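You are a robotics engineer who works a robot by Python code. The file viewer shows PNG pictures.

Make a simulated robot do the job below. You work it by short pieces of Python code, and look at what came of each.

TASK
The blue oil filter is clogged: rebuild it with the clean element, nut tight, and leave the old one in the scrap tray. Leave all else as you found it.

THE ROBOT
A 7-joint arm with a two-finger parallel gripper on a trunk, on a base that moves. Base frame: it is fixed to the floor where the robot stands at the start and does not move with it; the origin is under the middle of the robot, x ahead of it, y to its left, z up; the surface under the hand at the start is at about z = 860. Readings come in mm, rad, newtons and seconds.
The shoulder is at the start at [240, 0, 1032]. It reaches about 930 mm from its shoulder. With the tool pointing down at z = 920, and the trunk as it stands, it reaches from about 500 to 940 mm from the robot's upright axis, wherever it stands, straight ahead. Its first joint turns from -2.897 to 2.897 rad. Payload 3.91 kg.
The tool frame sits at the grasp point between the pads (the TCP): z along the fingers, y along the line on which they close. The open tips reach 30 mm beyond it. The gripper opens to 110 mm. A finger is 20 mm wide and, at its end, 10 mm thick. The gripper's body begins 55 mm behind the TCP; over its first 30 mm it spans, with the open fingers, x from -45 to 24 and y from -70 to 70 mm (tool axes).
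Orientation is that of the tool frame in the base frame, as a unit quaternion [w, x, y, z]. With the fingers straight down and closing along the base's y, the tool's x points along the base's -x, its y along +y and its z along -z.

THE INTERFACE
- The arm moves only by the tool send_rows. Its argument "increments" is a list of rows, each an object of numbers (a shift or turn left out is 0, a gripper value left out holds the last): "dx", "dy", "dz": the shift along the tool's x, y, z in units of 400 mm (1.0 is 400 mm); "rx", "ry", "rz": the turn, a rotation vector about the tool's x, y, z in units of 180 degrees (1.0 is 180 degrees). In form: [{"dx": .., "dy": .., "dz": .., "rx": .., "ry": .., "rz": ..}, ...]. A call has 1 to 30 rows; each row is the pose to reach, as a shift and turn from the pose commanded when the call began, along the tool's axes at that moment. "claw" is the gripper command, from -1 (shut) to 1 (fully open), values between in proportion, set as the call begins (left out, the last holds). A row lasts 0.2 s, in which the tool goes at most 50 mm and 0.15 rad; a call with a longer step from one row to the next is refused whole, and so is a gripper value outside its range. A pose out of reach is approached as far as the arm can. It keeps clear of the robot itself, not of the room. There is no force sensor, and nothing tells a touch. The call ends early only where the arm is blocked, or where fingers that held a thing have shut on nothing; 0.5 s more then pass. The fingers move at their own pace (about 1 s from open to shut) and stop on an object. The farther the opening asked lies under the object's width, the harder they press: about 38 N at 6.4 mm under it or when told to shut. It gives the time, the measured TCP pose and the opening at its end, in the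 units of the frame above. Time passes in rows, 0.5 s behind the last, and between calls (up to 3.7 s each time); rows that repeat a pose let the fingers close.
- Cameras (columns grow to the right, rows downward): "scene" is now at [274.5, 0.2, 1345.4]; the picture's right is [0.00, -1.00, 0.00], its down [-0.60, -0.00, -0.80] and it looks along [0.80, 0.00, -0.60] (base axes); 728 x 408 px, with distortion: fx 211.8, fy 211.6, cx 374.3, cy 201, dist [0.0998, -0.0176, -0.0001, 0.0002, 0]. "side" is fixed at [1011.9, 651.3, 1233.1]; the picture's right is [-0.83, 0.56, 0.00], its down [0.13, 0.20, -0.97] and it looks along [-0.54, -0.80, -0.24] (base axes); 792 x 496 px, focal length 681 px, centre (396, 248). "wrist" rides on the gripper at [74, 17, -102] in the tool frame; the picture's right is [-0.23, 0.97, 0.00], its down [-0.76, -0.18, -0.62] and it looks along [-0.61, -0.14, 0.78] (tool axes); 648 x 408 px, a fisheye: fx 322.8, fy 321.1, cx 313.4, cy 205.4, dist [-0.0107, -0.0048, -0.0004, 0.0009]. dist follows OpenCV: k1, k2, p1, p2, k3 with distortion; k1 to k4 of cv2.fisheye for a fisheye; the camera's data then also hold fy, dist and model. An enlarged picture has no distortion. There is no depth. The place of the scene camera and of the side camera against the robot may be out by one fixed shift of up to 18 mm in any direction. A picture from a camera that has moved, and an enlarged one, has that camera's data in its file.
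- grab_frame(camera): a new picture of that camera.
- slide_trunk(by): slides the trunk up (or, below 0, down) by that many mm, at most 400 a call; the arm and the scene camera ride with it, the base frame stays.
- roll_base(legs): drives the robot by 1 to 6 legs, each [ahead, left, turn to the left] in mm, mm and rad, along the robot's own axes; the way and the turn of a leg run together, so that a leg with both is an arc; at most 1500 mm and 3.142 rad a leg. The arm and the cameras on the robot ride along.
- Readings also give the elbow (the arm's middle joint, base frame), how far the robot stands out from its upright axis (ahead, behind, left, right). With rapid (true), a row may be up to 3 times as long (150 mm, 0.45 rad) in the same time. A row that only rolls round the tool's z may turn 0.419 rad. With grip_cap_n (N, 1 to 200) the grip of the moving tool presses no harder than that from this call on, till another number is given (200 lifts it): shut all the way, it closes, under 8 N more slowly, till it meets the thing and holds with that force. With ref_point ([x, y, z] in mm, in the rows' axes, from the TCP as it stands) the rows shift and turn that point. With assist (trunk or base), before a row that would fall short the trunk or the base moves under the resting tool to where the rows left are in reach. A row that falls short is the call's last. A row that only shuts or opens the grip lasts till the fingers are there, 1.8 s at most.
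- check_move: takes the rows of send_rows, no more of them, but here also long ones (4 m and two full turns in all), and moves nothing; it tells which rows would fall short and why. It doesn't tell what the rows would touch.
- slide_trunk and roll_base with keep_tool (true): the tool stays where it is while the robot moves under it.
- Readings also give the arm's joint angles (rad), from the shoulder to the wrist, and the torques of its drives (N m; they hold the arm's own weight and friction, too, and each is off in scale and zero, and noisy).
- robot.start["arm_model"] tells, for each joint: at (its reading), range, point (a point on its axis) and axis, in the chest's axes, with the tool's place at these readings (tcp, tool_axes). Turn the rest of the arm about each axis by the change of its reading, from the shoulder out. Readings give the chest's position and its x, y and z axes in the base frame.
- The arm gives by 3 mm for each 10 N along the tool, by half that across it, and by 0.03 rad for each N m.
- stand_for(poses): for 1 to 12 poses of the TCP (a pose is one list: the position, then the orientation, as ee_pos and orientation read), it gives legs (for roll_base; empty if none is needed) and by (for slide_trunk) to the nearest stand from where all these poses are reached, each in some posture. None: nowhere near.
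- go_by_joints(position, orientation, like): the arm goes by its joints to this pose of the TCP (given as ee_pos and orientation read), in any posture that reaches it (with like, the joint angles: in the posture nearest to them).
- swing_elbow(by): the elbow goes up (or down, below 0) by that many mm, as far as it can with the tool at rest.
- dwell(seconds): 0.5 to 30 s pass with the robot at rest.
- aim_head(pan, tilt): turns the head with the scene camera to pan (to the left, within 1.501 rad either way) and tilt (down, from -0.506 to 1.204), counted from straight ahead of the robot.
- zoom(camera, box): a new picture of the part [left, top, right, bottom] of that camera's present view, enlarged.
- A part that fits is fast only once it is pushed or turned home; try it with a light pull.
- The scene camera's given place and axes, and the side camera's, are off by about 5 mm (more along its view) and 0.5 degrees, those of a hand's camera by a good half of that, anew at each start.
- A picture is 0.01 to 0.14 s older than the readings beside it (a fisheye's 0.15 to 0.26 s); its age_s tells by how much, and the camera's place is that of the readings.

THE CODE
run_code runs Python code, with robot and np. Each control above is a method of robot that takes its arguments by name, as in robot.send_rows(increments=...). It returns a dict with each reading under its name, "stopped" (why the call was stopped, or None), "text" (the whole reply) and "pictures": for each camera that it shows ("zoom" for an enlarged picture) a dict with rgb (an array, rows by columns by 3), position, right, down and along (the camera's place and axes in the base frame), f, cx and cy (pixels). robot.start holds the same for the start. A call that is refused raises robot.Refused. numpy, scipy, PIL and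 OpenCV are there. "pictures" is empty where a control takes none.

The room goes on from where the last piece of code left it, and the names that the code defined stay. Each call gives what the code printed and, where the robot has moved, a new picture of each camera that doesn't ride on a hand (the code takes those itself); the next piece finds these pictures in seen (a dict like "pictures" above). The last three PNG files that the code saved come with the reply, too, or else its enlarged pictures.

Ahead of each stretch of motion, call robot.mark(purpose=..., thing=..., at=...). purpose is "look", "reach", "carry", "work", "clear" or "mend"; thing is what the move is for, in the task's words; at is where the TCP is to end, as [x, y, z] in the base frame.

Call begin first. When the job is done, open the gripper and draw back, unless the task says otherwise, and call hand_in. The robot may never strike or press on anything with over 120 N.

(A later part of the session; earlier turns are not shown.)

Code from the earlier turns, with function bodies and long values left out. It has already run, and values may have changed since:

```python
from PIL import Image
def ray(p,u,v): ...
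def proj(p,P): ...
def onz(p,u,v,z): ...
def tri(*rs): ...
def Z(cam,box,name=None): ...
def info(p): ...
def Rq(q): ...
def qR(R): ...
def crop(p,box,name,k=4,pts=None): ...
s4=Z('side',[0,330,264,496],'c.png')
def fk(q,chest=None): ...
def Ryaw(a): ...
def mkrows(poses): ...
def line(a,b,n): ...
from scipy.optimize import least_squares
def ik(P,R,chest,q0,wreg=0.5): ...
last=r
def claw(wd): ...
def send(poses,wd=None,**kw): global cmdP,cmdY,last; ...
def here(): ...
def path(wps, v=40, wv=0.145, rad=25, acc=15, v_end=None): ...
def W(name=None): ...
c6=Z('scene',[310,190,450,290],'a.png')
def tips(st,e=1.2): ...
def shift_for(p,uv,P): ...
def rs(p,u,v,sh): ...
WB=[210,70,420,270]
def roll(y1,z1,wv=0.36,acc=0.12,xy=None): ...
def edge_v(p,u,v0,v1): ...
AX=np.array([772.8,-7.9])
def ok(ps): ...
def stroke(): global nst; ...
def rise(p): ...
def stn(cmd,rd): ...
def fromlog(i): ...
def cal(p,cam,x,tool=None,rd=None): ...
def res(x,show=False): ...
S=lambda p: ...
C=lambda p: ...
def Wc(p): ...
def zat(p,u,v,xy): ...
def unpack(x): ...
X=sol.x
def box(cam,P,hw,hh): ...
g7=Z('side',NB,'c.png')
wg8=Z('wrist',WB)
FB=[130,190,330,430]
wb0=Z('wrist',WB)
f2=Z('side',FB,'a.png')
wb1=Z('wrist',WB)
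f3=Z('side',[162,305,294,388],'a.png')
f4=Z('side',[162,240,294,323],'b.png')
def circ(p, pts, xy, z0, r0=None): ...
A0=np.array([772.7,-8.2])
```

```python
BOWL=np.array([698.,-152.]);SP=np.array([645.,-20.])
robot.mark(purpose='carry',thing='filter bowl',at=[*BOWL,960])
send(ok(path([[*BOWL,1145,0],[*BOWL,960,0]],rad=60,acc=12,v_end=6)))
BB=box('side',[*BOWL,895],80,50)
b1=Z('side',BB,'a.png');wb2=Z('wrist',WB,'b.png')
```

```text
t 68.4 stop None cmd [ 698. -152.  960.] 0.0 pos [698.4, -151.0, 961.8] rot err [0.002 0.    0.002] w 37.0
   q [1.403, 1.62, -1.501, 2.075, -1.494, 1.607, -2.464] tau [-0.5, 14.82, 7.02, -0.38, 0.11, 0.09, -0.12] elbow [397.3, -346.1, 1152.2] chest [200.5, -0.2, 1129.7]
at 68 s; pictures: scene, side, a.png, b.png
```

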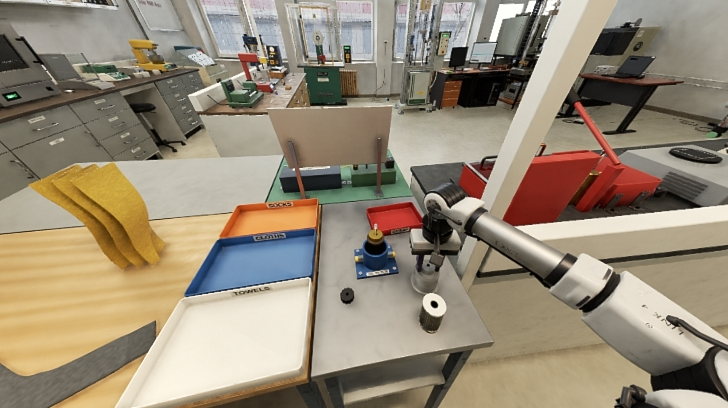

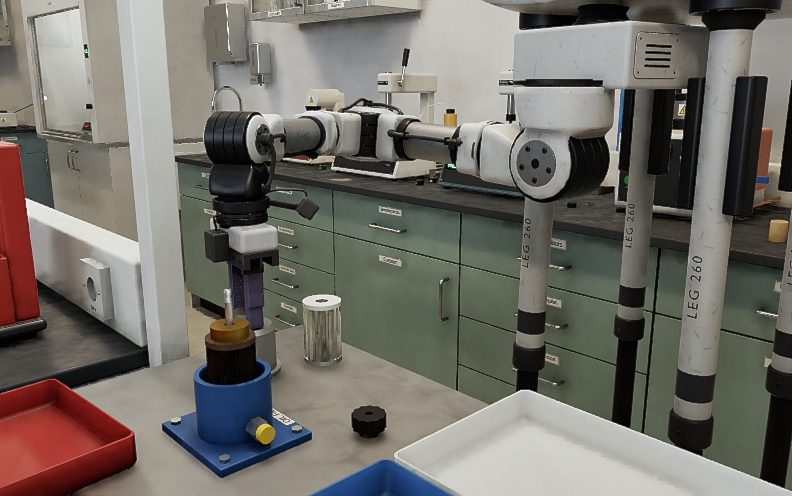

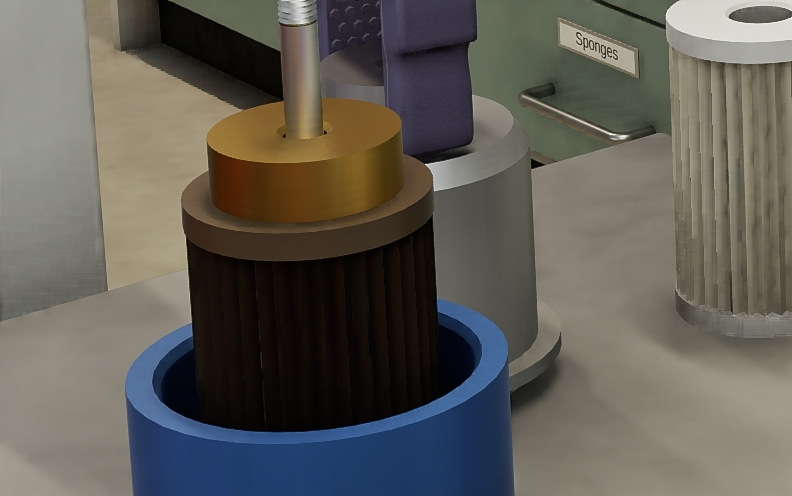

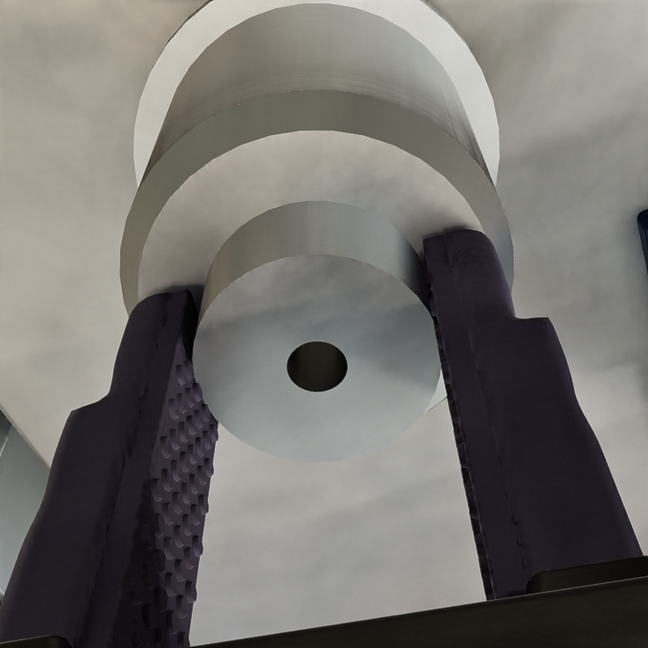

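```python
robot.mark(purpose='clear',thing='filter bowl',at=[*BOWL,960])
send([here()],wd=62)
b2=Z('side',BB);wb3=Z('wrist',WB)
robot.mark(purpose='reach',thing='brass spacer',at=[*AX,1006.5])
send(ok(path([[*BOWL,1080,0],[*AX,1080,0],[*AX,1006.5,0]],rad=45,v_end=8)))
SB=[162,285,294,368]
p0=Z('side',SB,'a.png');wp0=Z('wrist',WB)
Image.fromarray(np.hstack([wb3['rgb'],wp0['rgb']])).save('b.png')
Image.fromarray(np.hstack([b1['rgb'][:,400:620],b2['rgb'][:,400:620]])).save('c.png')
```

```text
t 69.2 stop None cmd [ 698. -152.  960.] 0.0 pos [699.4, -150.9, 959.6] rot err [0.002 0.002 0.002] w 62.0
   q [1.401, 1.618, -1.504, 2.075, -1.496, 1.607, -2.464] tau [0.25, 16.1, 7.87, -0.02, 0.06, 0.03, -0.08] elbow [392.9, -348.2, 1151.0] chest [200.6, -0.3, 1129.5]
t 71.8 stop None cmd [ 772.8   -7.9 1006.5] 0.0 pos [772.4, -5.6, 1006.4] rot err [0.    0.002 0.002] w 62.0
   q [0.972, 1.735, -1.478, 1.888, -1.384, 1.607, -2.215] tau [0.64, 16.53, 8.0, -0.87, -0.01, -0.11, -0.06] elbow [528.2, -271.2, 1192.6] chest [200.6, -0.3, 1129.5]
at 72 s; pictures: scene, side, a.png, b.png, c.png
```

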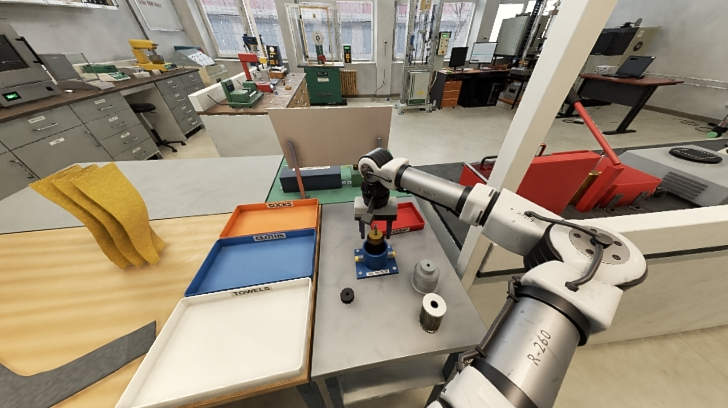

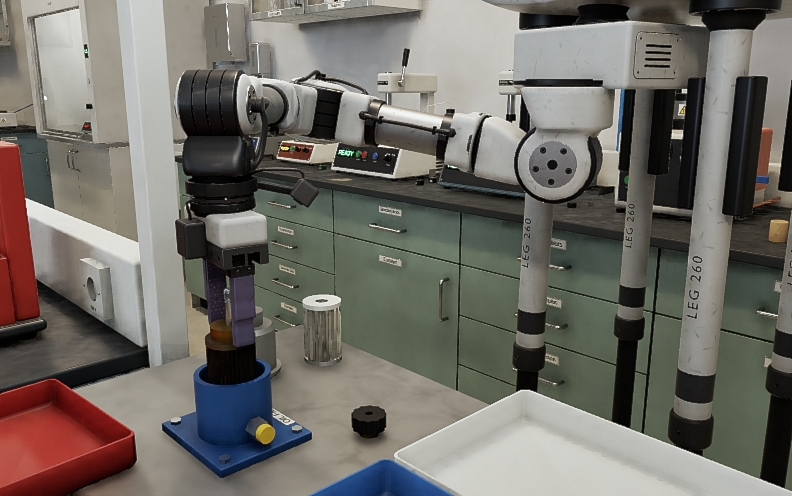

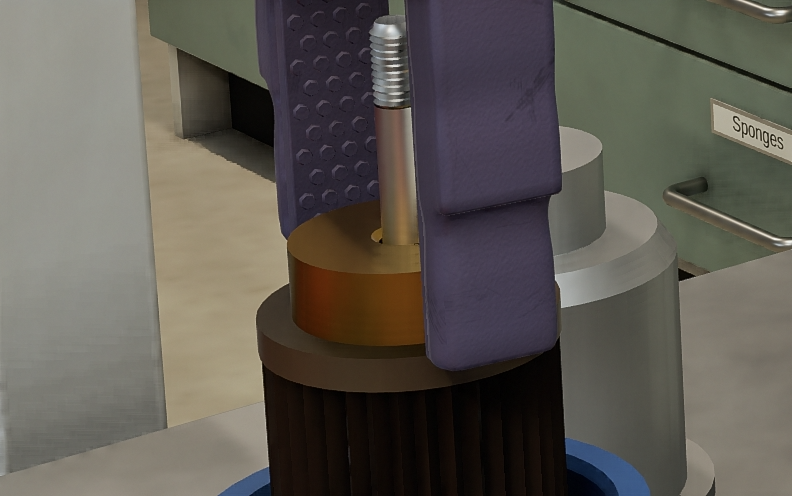

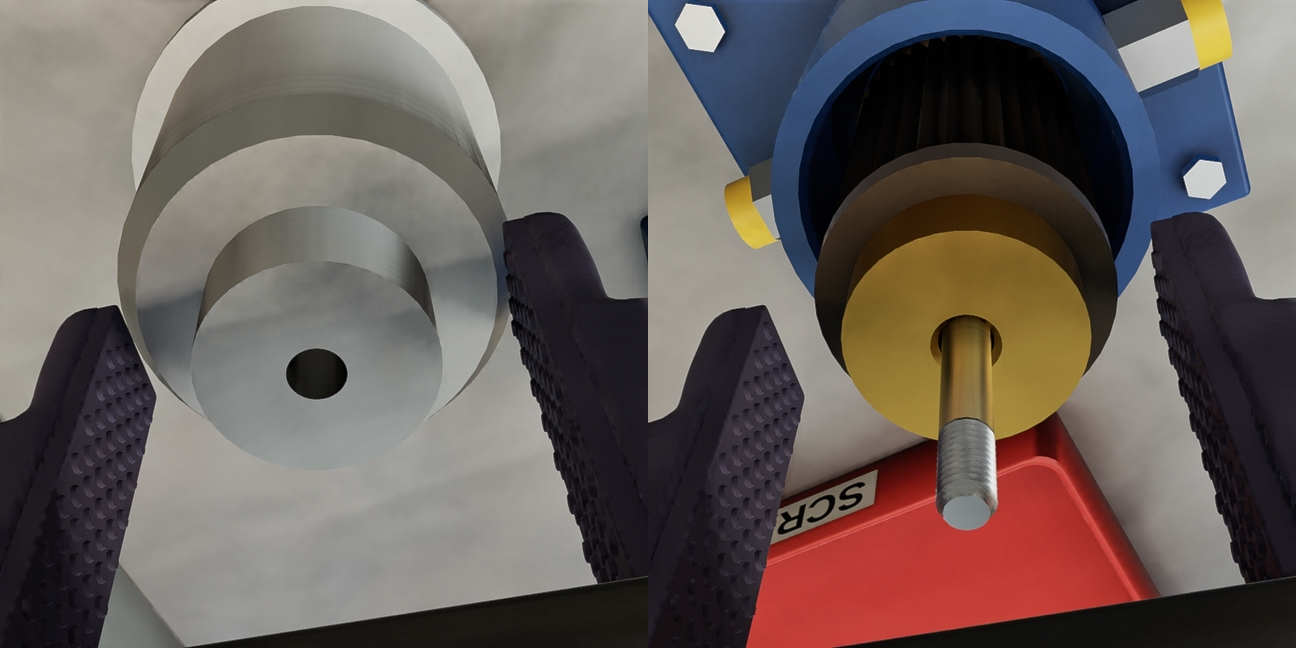

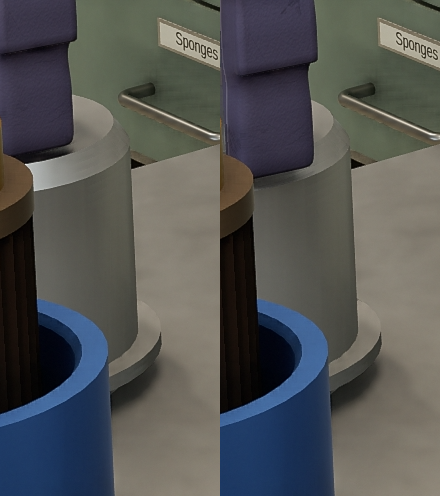

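```python
send([here()],wd=0)
wp1=Z('wrist',WB);p1=Z('side',SB)
robot.mark(purpose='carry',thing='brass spacer',at=[*AX,1078])
send(ok(path([[*AX,1078,0]],v=22,acc=6,v_end=12)))
p2=Z('side',[162,240,294,323],'a.png');wp2=Z('wrist',WB)
Image.fromarray(np.hstack([wp1['rgb'],wp2['rgb']])).save('b.png')
p3=Z('side',SB,'c.png')
```

```text
t 73.2 stop None cmd [ 772.8   -7.9 1006.5] 0.0 pos [772.3, -5.9, 1006.6] rot err [0.002 0.    0.002] w 38.7
   q [0.974, 1.735, -1.477, 1.888, -1.384, 1.606, -2.215] tau [0.0, 16.53, 7.89, -1.12, 0.02, -0.04, -0.08] elbow [528.2, -271.2, 1192.6] chest [200.6, -0.3, 1129.5]
t 74.8 stop None cmd [ 772.8   -7.9 1078. ] 0.0 pos [772.7, -6.5, 1077.2] rot err [0.    0.002 0.002] w 38.7
   q [0.962, 1.822, -1.365, 1.822, -1.272, 1.702, -2.238] tau [-0.19, 17.07, 8.02, -2.29, 0.0, 0.0, -0.1] elbow [528.0, -265.2, 1225.2] chest [200.6, -0.3, 1129.5]
at 75 s; pictures: scene, side, a.png, b.png, c.png
```

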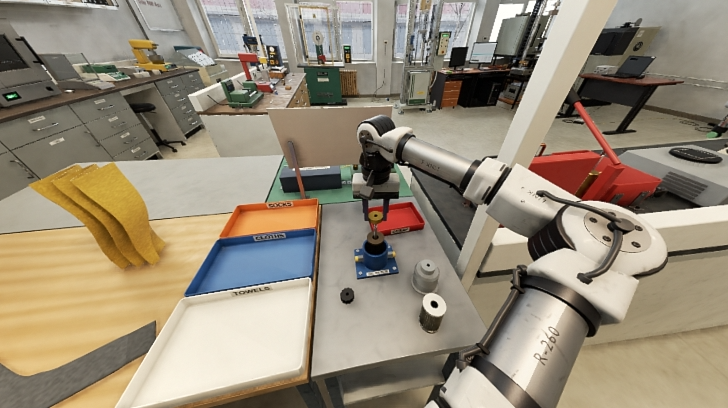

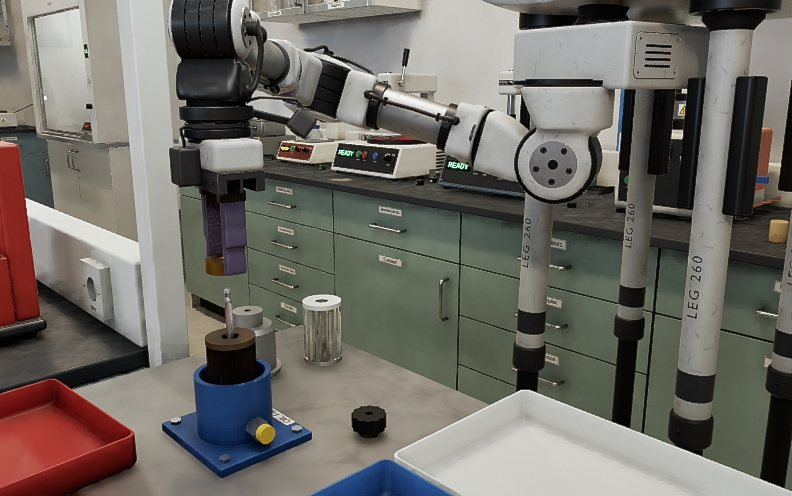

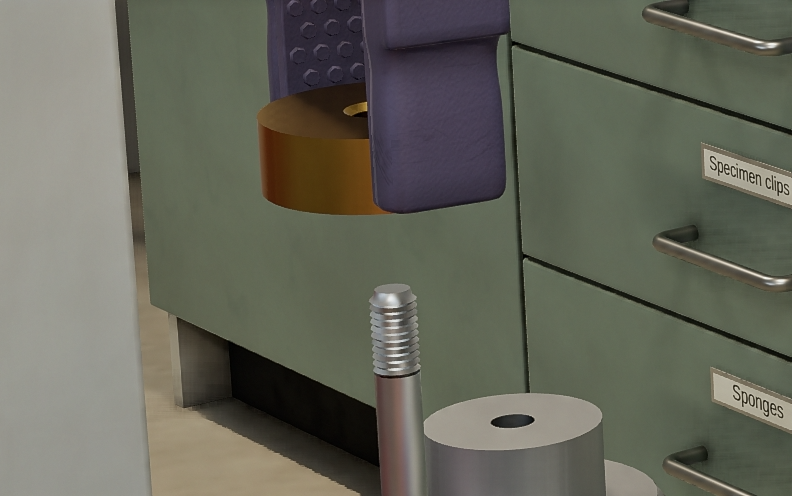

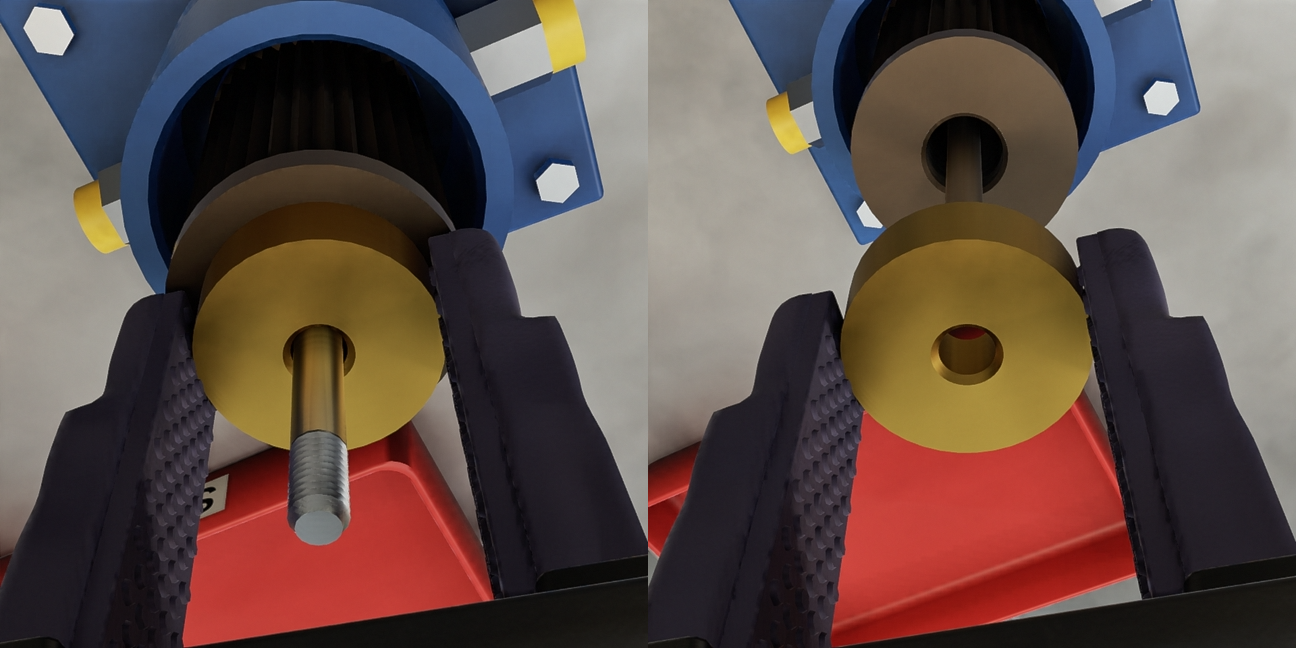

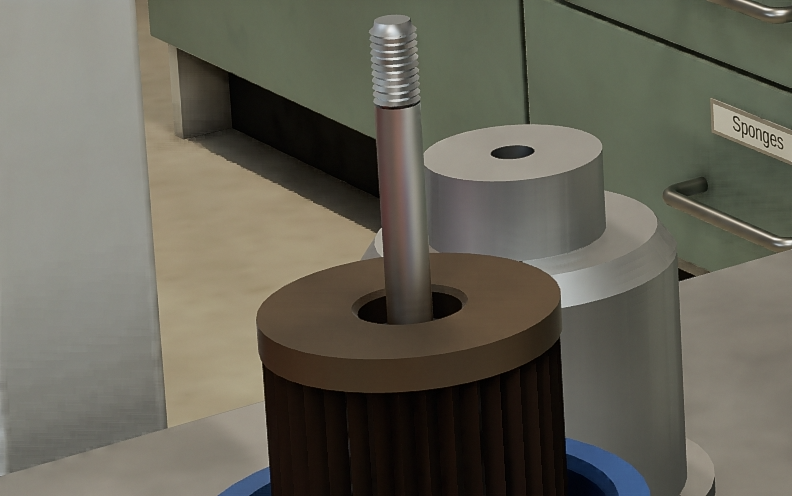

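```python
robot.mark(purpose='carry',thing='brass spacer',at=[*SP,890.3])
send(ok(path([[*SP,1070,0],[*SP,890.3,0]],rad=60,acc=12,v_end=6)))
PB=box('side',[*SP,875],66,41)
q1=Z('side',PB);wq1=Z('wrist',WB)
robot.mark(purpose='clear',thing='brass spacer',at=[*SP,890.3])
send([here()],wd=72)
q2=Z('side',PB);wq2=Z('wrist',WB)
robot.mark(purpose='reach',thing='old element',at=[*AX,983])
send(ok(path([[*SP,1050,0],[*AX,1050,0],[*AX,983,0]],rad=50,v_end=8)))
e0=Z('side',[150,250,310,400],'b.png');we0=Z('wrist',WB)
Image.fromarray(np.hstack([q1['rgb'][:,150:650],q2['rgb'][:,150:650]])).save('a.png')
Image.fromarray(np.hstack([wq2['rgb'],we0['rgb']])).save('c.png')
```

```text
t 77.5 stop None cmd [645.  -20.  890.3] 0.0 pos [644.4, -18.8, 892.1] rot err [0.002 0.    0.002] w 38.7
   q [1.218, 1.613, -1.695, 2.339, -1.625, 1.452, -2.019] tau [-0.46, 13.2, 6.68, 0.34, -0.08, -0.18, -0.07] elbow [455.9, -325.8, 1140.8] chest [200.5, -0.4, 1129.6]
t 78.5 stop None cmd [645.  -20.  890.3] 0.0 pos [644.2, -18.3, 891.0] rot err [0.002 0.002 0.002] w 72.0
   q [1.216, 1.613, -1.696, 2.339, -1.627, 1.45, -2.019] tau [0.09, 14.25, 6.79, 0.55, 0.04, -0.02, -0.09] elbow [457.3, -329.6, 1139.6] chest [200.6, -0.3, 1129.5]
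t 81.1 stop None cmd [772.8  -7.9 983. ] 0.0 pos [772.8, -7.3, 981.8] rot err [0.002 0.002 0.002] w 72.0
   q [0.972, 1.714, -1.524, 1.899, -1.417, 1.569, -2.211] tau [0.61, 16.48, 7.92, -0.71, -0.06, -0.09, -0.04] elbow [530.6, -273.1, 1182.9] chest [200.7, -0.3, 1129.5]
at 81 s; pictures: scene, side, b.png, a.png, c.png
```

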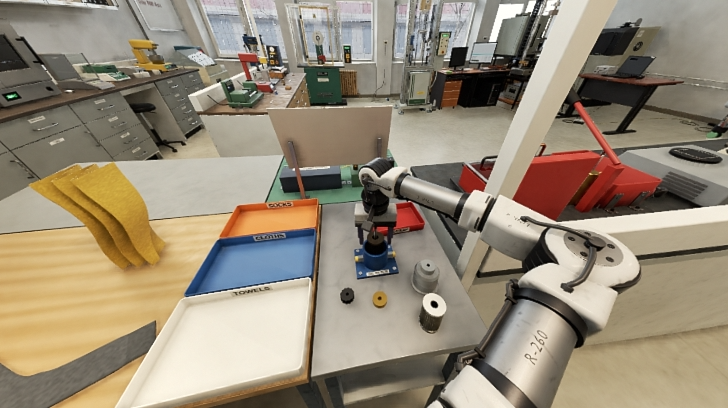

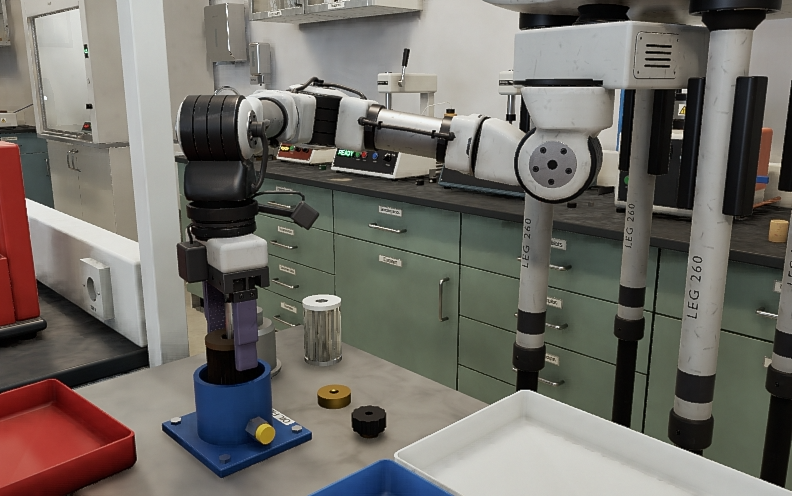

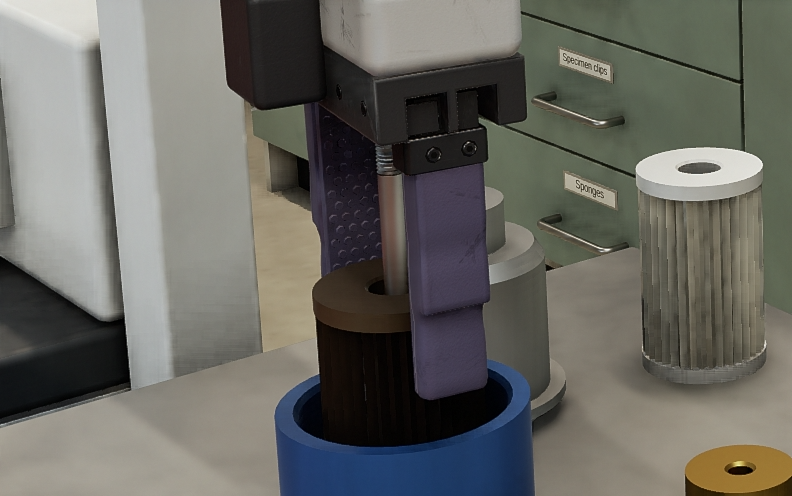

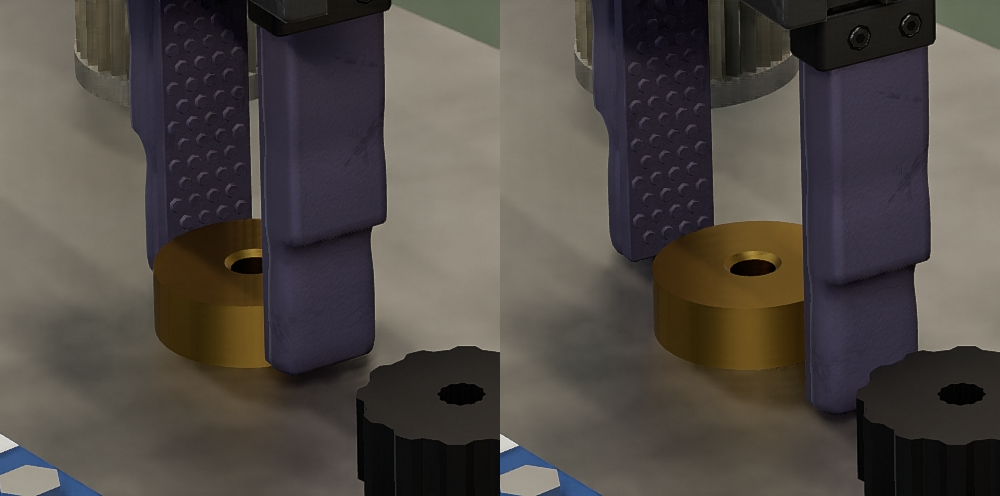

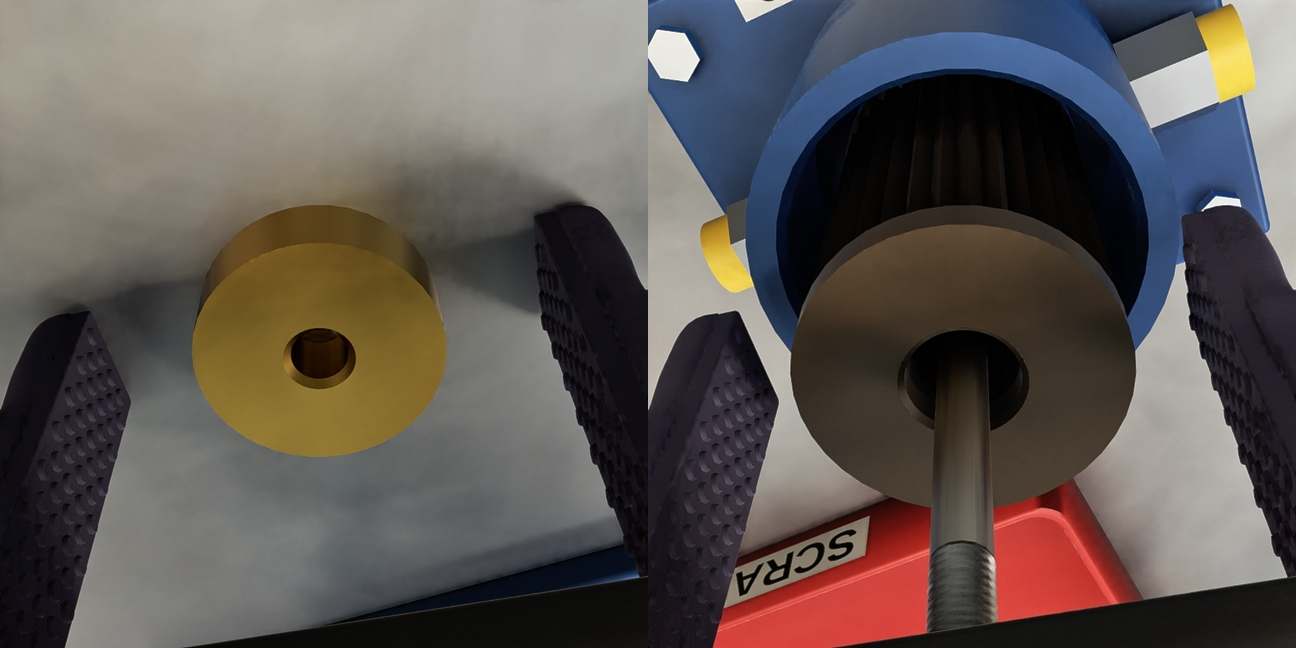

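```python
send([here()],wd=0)
we1=Z('wrist',WB);e1=Z('side',SB)
robot.mark(purpose='carry',thing='old element',at=[*AX,1140])
send(ok(path([[*AX,1140,0]],v=25,acc=5,v_end=12)))
e2=Z('side',[130,190,330,400],'a.png');we2=Z('wrist',WB);e2b=Z('side',[162,240,294,323])
Image.fromarray(np.hstack([we1['rgb'],we2['rgb']])).save('b.png')
ce2=Z('scene',[355,215,395,270],'c.png')
```

```text
t 82.3 stop None cmd [772.8  -7.9 983. ] 0.0 pos [773.4, -7.4, 983.0] rot err [0.002 0.002 0.002] w 50.4
   q [0.974, 1.714, -1.524, 1.901, -1.417, 1.567, -2.213] tau [0.06, 16.77, 7.96, -0.85, -0.01, -0.02, -0.05] elbow [529.3, -276.0, 1181.3] chest [200.6, -0.3, 1129.6]
t 84.5 stop None cmd [ 772.8   -7.9 1140. ] 0.0 pos [774.3, -7.3, 1140.6] rot err [0.002 0.002 0.002] w 50.4
   q [0.948, 1.902, -1.286, 1.731, -1.187, 1.782, -2.269] tau [-0.09, 17.23, 7.57, -2.51, -0.07, 0.0, -0.04] elbow [522.3, -253.5, 1258.2] chest [200.7, -0.3, 1129.5]
at 85 s; pictures: scene, side, a.png, b.png, c.png
```

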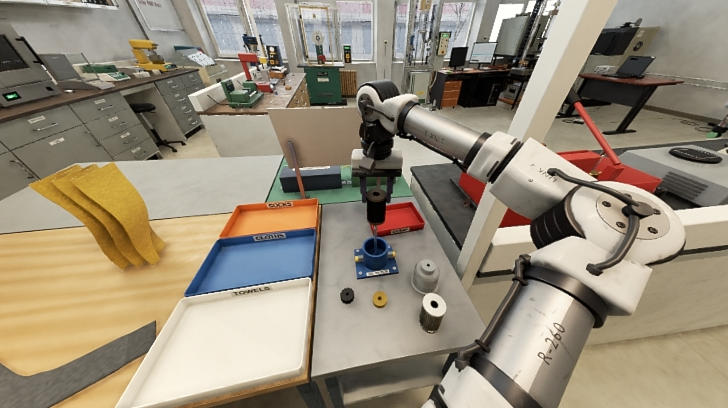

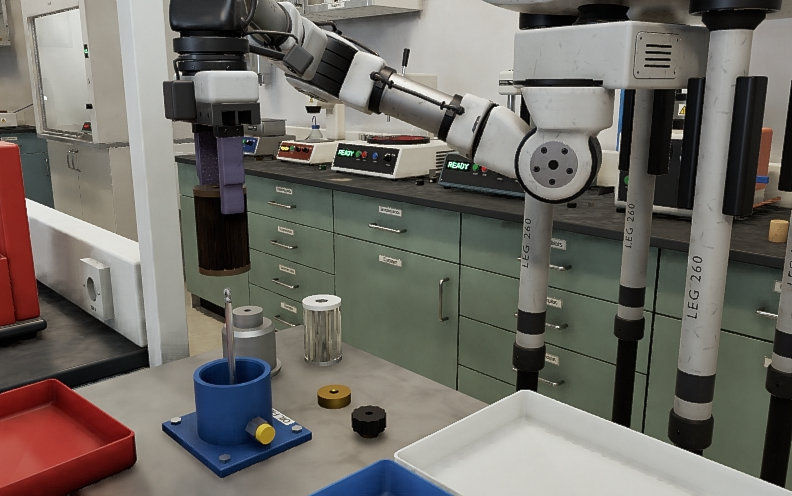

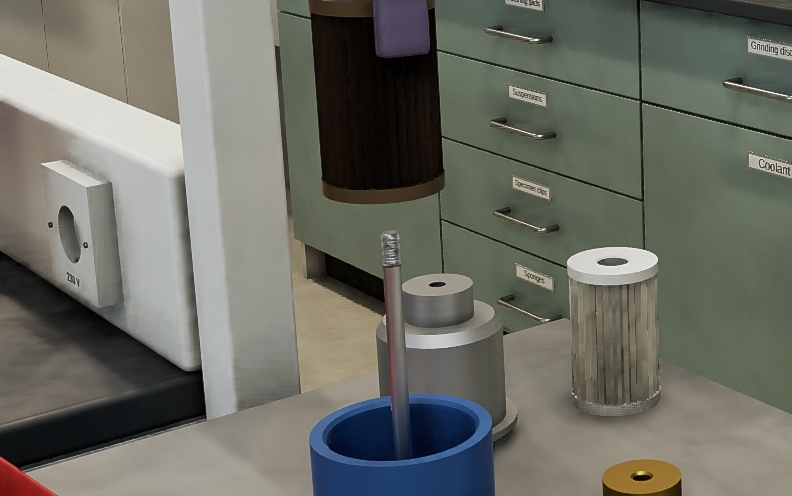

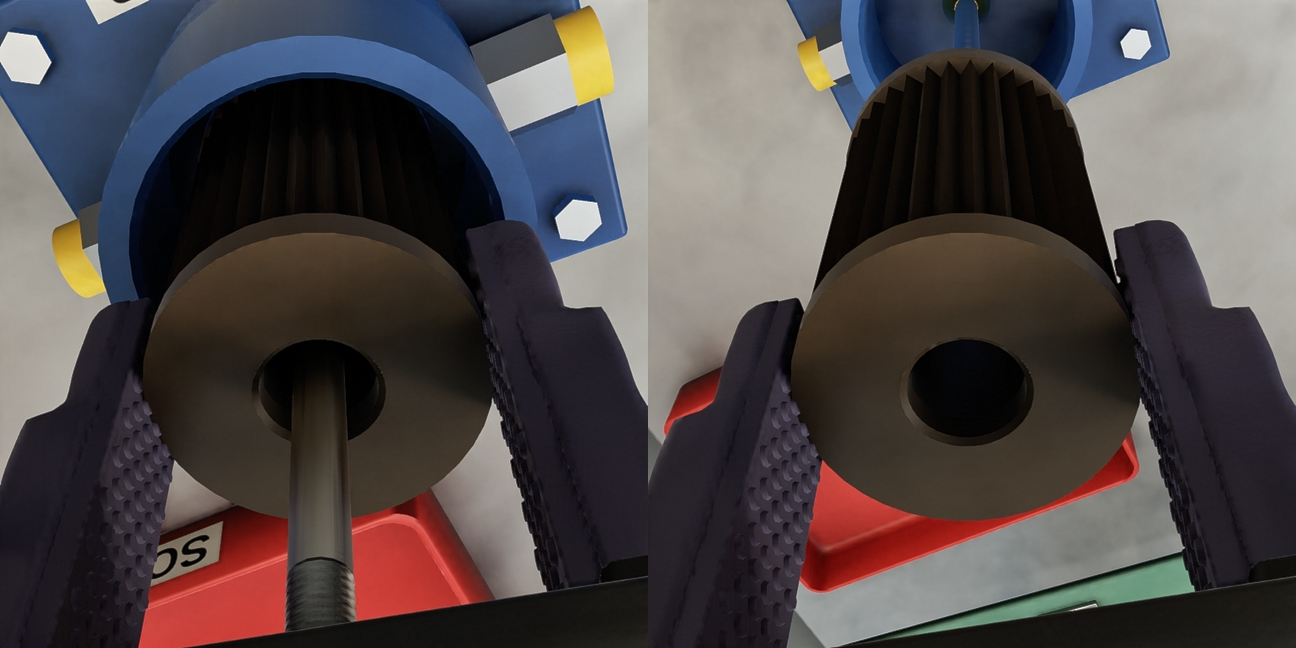

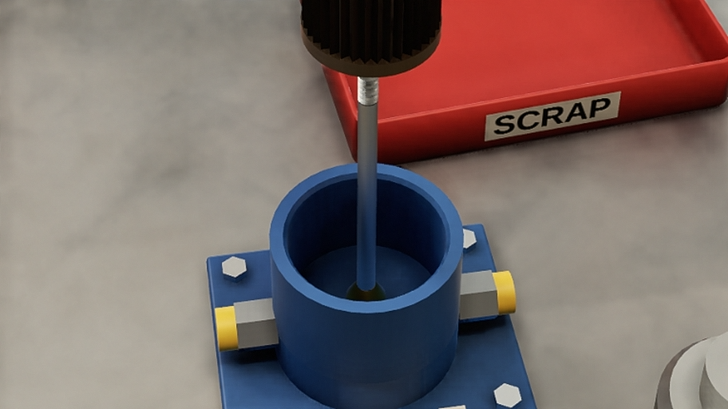

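```python
Image.fromarray(e2b['rgb']).save('a.png')
cc=C(seen['scene']);ss=S(seen['side'])
def hint(r1,r2):
    A=np.stack([r1[1][:2],-r2[1][:2]],1);t=np.linalg.solve(A,(r2[0]-r1[0])[:2]);return (r1[0]+t[0]*r1[1])[:2]
print('post',hint(ray(ss,150,360),ray(cc,457,268)),hint(ray(ss,187,350),ray(cc,470,290)))
print('elem bottom',circ(S(e2),[(322,191),(445,185),(383,203.5),(350,202),(420,197.5)],A0,1047,26))
TR=np.array([964.,-80.])
ps=path([[*TR,1105,0],[*TR,955,0]],rad=60,acc=12,v_end=6);print(robot.check_move(increments=mkrows(ps))['text'],np.array(ps).round())
ct=Z('scene',[360,195,430,240],'b.png')
wz=Z('wrist',[260,20,370,110],'c.png')
```

```text
post [ 790.859 -291.053] [ 730.154 -319.483]
elem bottom (array([1046.52,   20.  ]), np.float64(1.24))
every row is in reach [[ 783.  -12. 1138.    0.]
 [ 804.  -20. 1134.    0.]
 [ 836.  -32. 1128.    0.]
 [ 871.  -45. 1122.    0.]
 [ 906.  -58. 1116.    0.]
 [ 939.  -70. 1103.    0.]
 [ 960.  -78. 1074.    0.]
 [ 964.  -80. 1040.    0.]
 [ 964.  -80. 1012.    0.]
 [ 964.  -80.  989.    0.]
 [ 964.  -80.  972.    0.]
 [ 964.  -80.  961.    0.]
 [ 964.  -80.  955.    0.]]
at 85 s; pictures: scene, side, a.png, b.png, c.png
```

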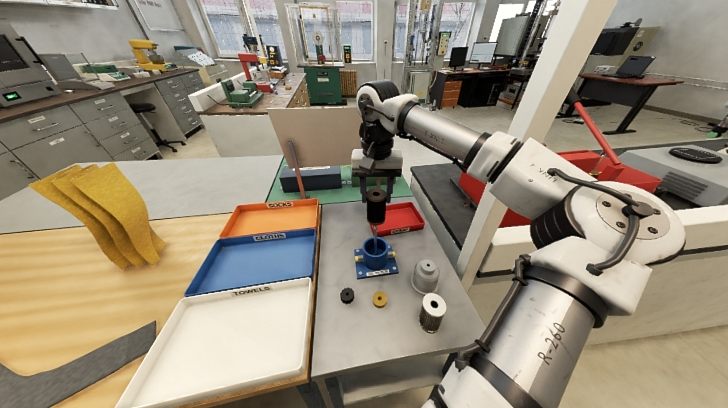

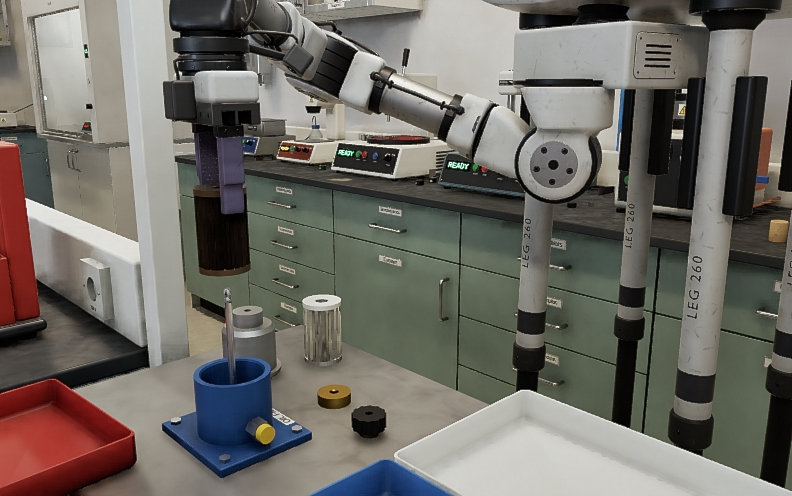

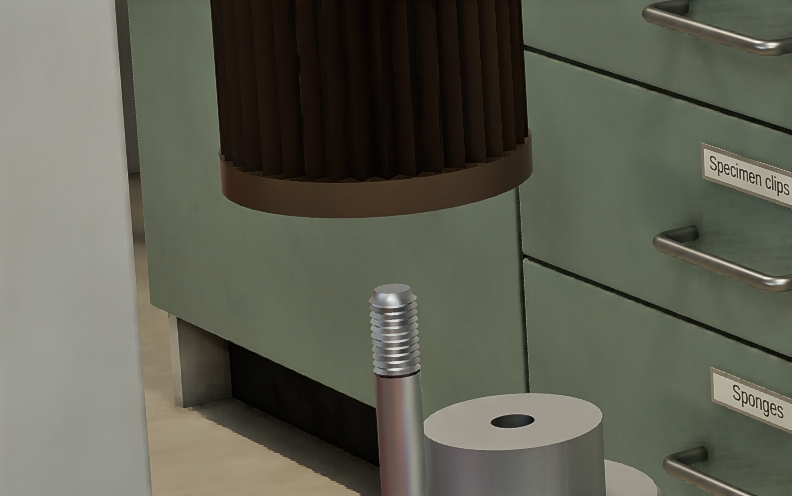

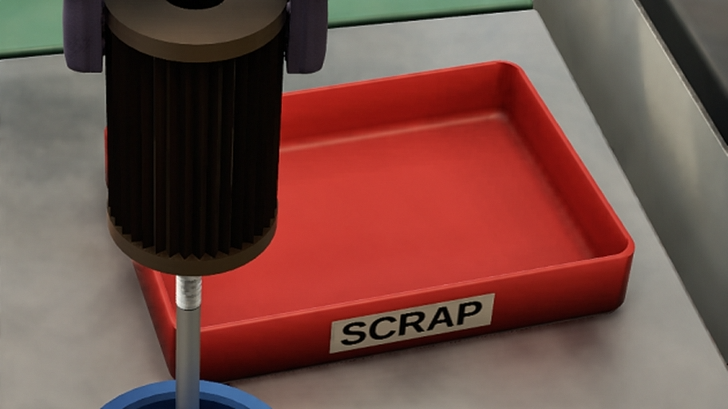

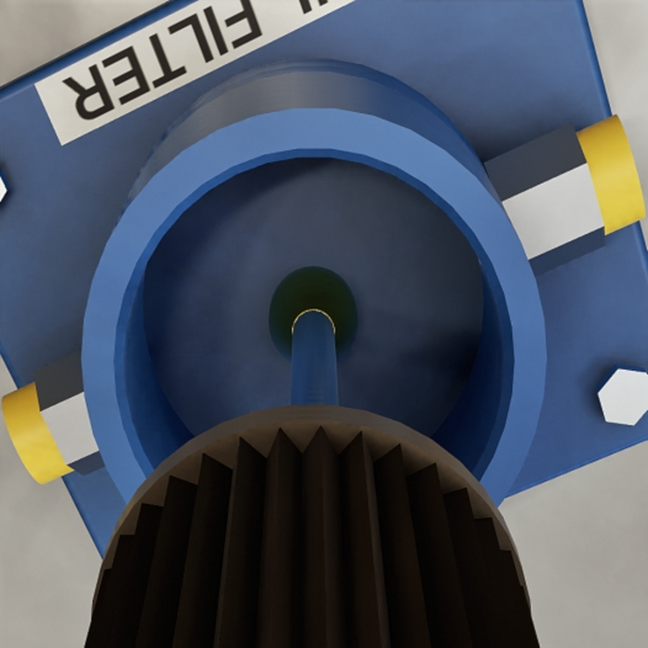

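```python
robot.mark(purpose='carry',thing='old element',at=[*TR,955])
send(ps)
TB=[0,345,150,470]
t1=Z('side',TB,'a.png');ct1=Z('scene',[360,185,430,240],'b.png')
```

```text
t 87.4 stop None cmd [964. -80. 955.] 0.0 pos [964.3, -80.3, 956.7] rot err [0.002 0.    0.002] w 50.4
   q [0.606, 1.634, -1.59, 0.97, -1.506, 1.59, -2.777] tau [0.48, 22.14, 5.7, -0.28, -0.08, 0.1, -0.13] elbow [617.0, -175.6, 1152.2] chest [200.4, -0.3, 1129.7]
at 87 s; pictures: scene, side, a.png, b.png
```

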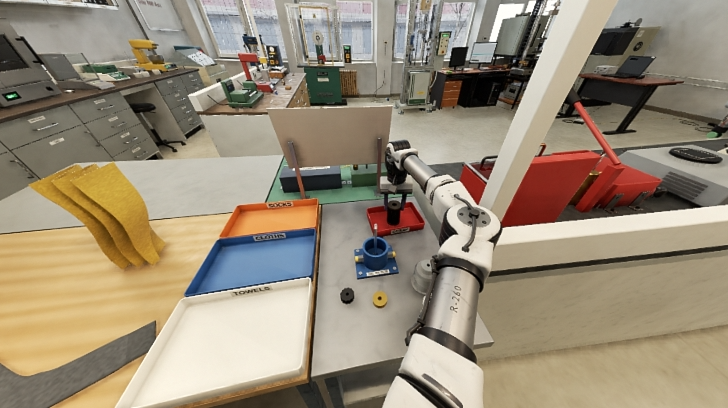

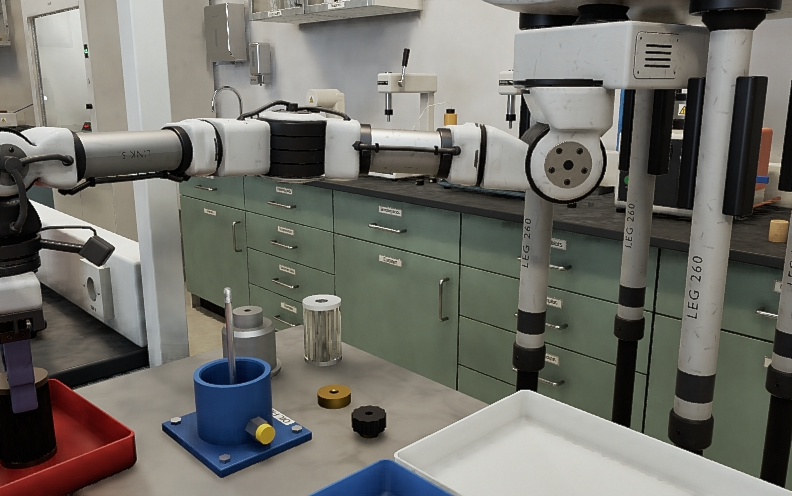

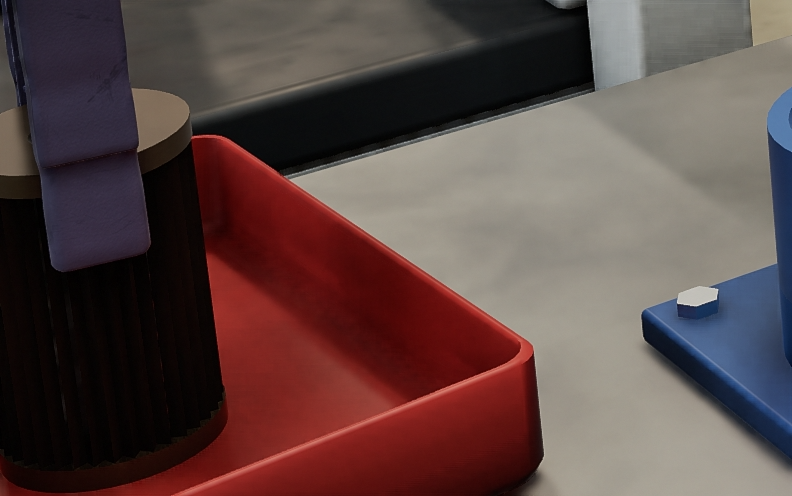

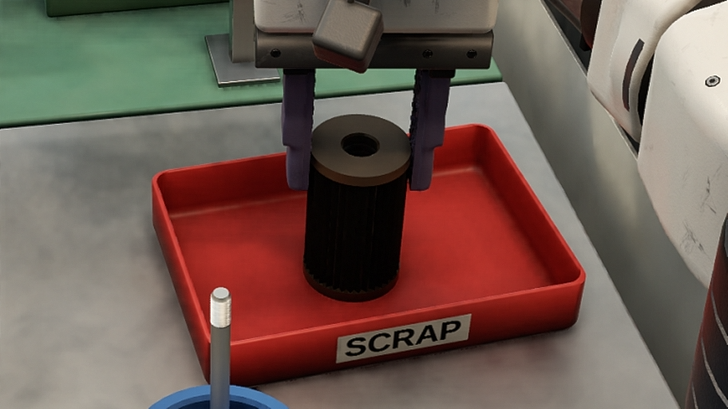

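```python
robot.mark(purpose='clear',thing='old element',at=[*TR,955])
send([here()],wd=72)
EL=np.array([593.4,-144.4])
robot.mark(purpose='reach',thing='clean element',at=[*EL,952])
send(ok(path([[*TR,1030,0],[*EL,1030,0],[*EL,975,0]],rad=40,v=45,v_end=12)))
EB=[256,270,388,371]
k0=Z('side',EB,'a.png');wk0=Z('wrist',WB,'b.png');ck0=Z('scene',[400,275,470,345],'c.png')
```

```text
t 88.2 stop None cmd [964. -80. 955.] 0.0 pos [963.8, -78.9, 954.6] rot err [0.002 0.    0.002] w 72.4
   q [0.607, 1.632, -1.592, 0.974, -1.506, 1.587, -2.775] tau [0.27, 24.29, 6.56, 0.16, 0.01, -0.06, -0.07] elbow [615.3, -173.1, 1152.2] chest [200.5, -0.3, 1129.6]
t 91.4 stop None cmd [ 593.4 -144.4  975. ] 0.0 pos [593.5, -143.3, 976.2] rot err [0.004 0.    0.002] w 72.4
   q [1.656, 1.644, -1.438, 2.391, -1.422, 1.606, -2.4] tau [-0.41, 13.13, 6.33, -0.51, -0.05, -0.13, -0.04] elbow [304.6, -359.8, 1162.8] chest [201.1, -0.7, 1130.8]
at 91 s; pictures: scene, side, a.png, b.png, c.png
```

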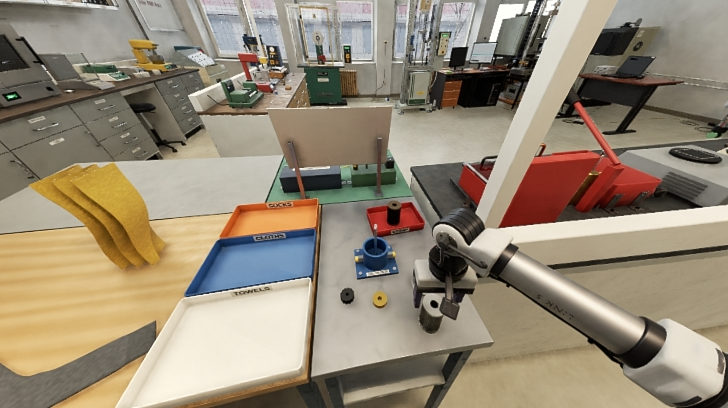

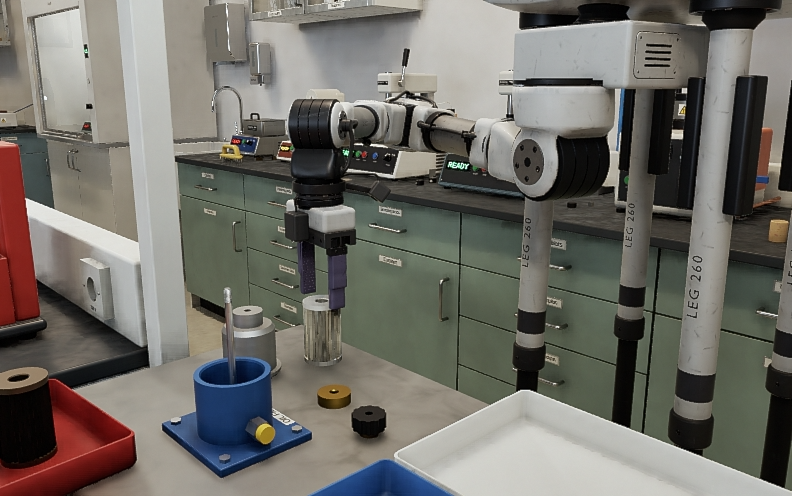

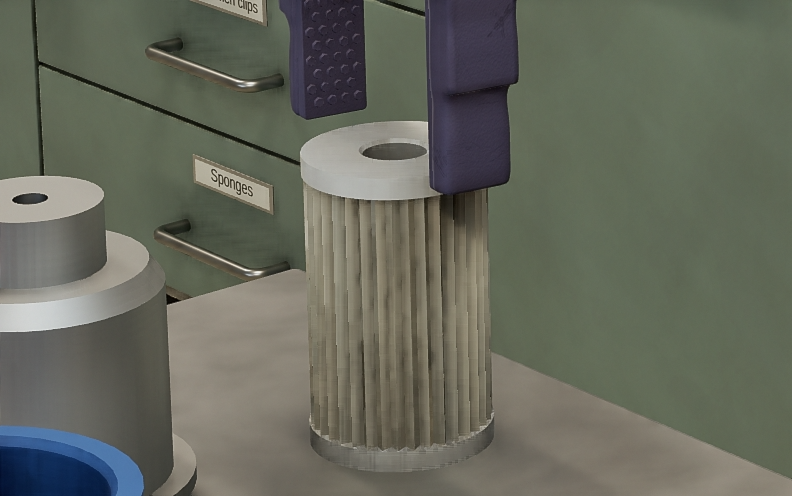

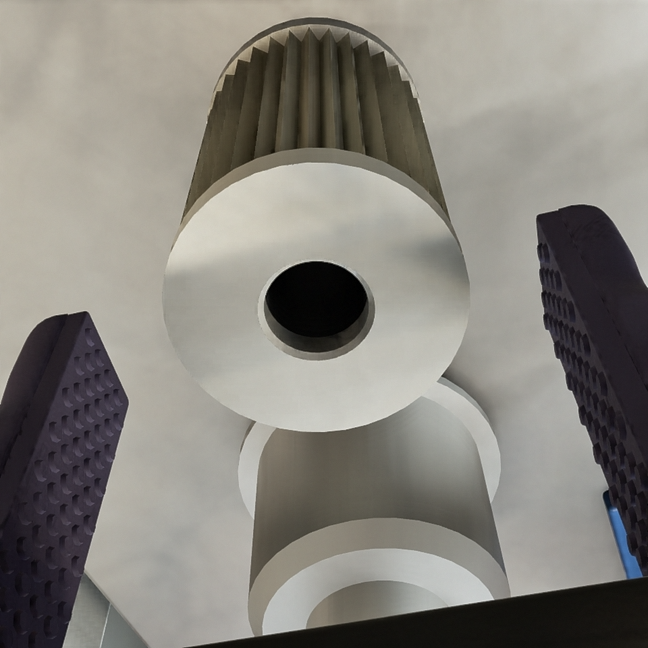

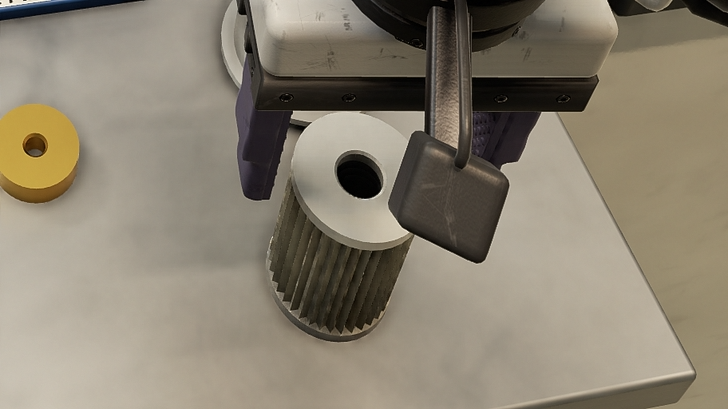

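```python
WT=cal(wk0,'w',X,(np.zeros(3),np.eye(3)),last)   # wrist zoom camera in the tool frame
def tcirc(pts,r,z0=15):
    f=lambda x:[np.linalg.norm(onz(WT,u,v,x[2])[:2]-x[:2])-r for u,v in pts]
    s=least_squares(f,[0,0,z0]);return s.x.round(2),np.abs(s.fun).max().round(2)
from scipy.ndimage import map_coordinates,gaussian_filter
def autocirc(p,cam,c,r,rng=1.5,fixz=False,name=None,fitr=False):
    im=gaussian_filter(p['rgb'].astype(float),(.8,.8,0));c=np.array(c,float);pts=[]
    for a in np.linspace(0,2*np.pi,120,endpoint=False):
        rr=r+np.linspace(-rng,rng,61);P=c+np.stack([rr*np.cos(a),rr*np.sin(a),0*rr],1);uv=proj(cam,P)
        val=np.stack([map_coordinates(im[...,k],[uv[:,1],uv[:,0]],order=1) for k in range(3)],1)
        g=np.abs(val[4:]-val[:-4]).sum(1);i=g.argmax()
        if g[i]>6: pts.append(uv[i+2])
    f=lambda x:[np.linalg.norm(onz(cam,u,v,c[2] if fixz else x[2])[:2]-x[:2])-(x[3] if fitr else r) for u,v in pts]
    s=least_squares(f,np.r_[c,r],loss='soft_l1',f_scale=.2);s=least_squares(f,s.x,loss='cauchy',f_scale=.1)
    if name: crop(p,(0,0,p['rgb'].shape[1],p['rgb'].shape[0]),name,1,np.array(pts)[np.abs(s.fun)<.25])
    return s.x.round(2),int((np.abs(s.fun)<.25).sum())
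a=tcirc([(163,300),(470,288),(316,162),(317,432),(200,206),(430,205),(205,392),(425,390)],26,32);print(a)
print('clean',autocirc(wk0,WT,a[0],26,name='a.png'))
a=tcirc([(143,378),(492,362),(318,233),(319,519),(200,267),(440,270)],26,9);print(a)
print('old held',autocirc(we2,WT,a[0],26,name='b.png'))
print('old pre',autocirc(we0,WT,a[0],26))
```

```text
(array([-2.69, -0.56, 32.41]), np.float64(0.28))
clean (array([-2.85, -0.56, 32.61, 26.  ]), 106)
(array([-2.99, -0.24,  9.03]), np.float64(0.24))
old held (array([-2.91, -0.19,  8.55, 26.  ]), 76)
old pre (array([-2.93, -0.7 , 11.32, 26.  ]), 75)
at 91 s; pictures: a.png, b.png
```

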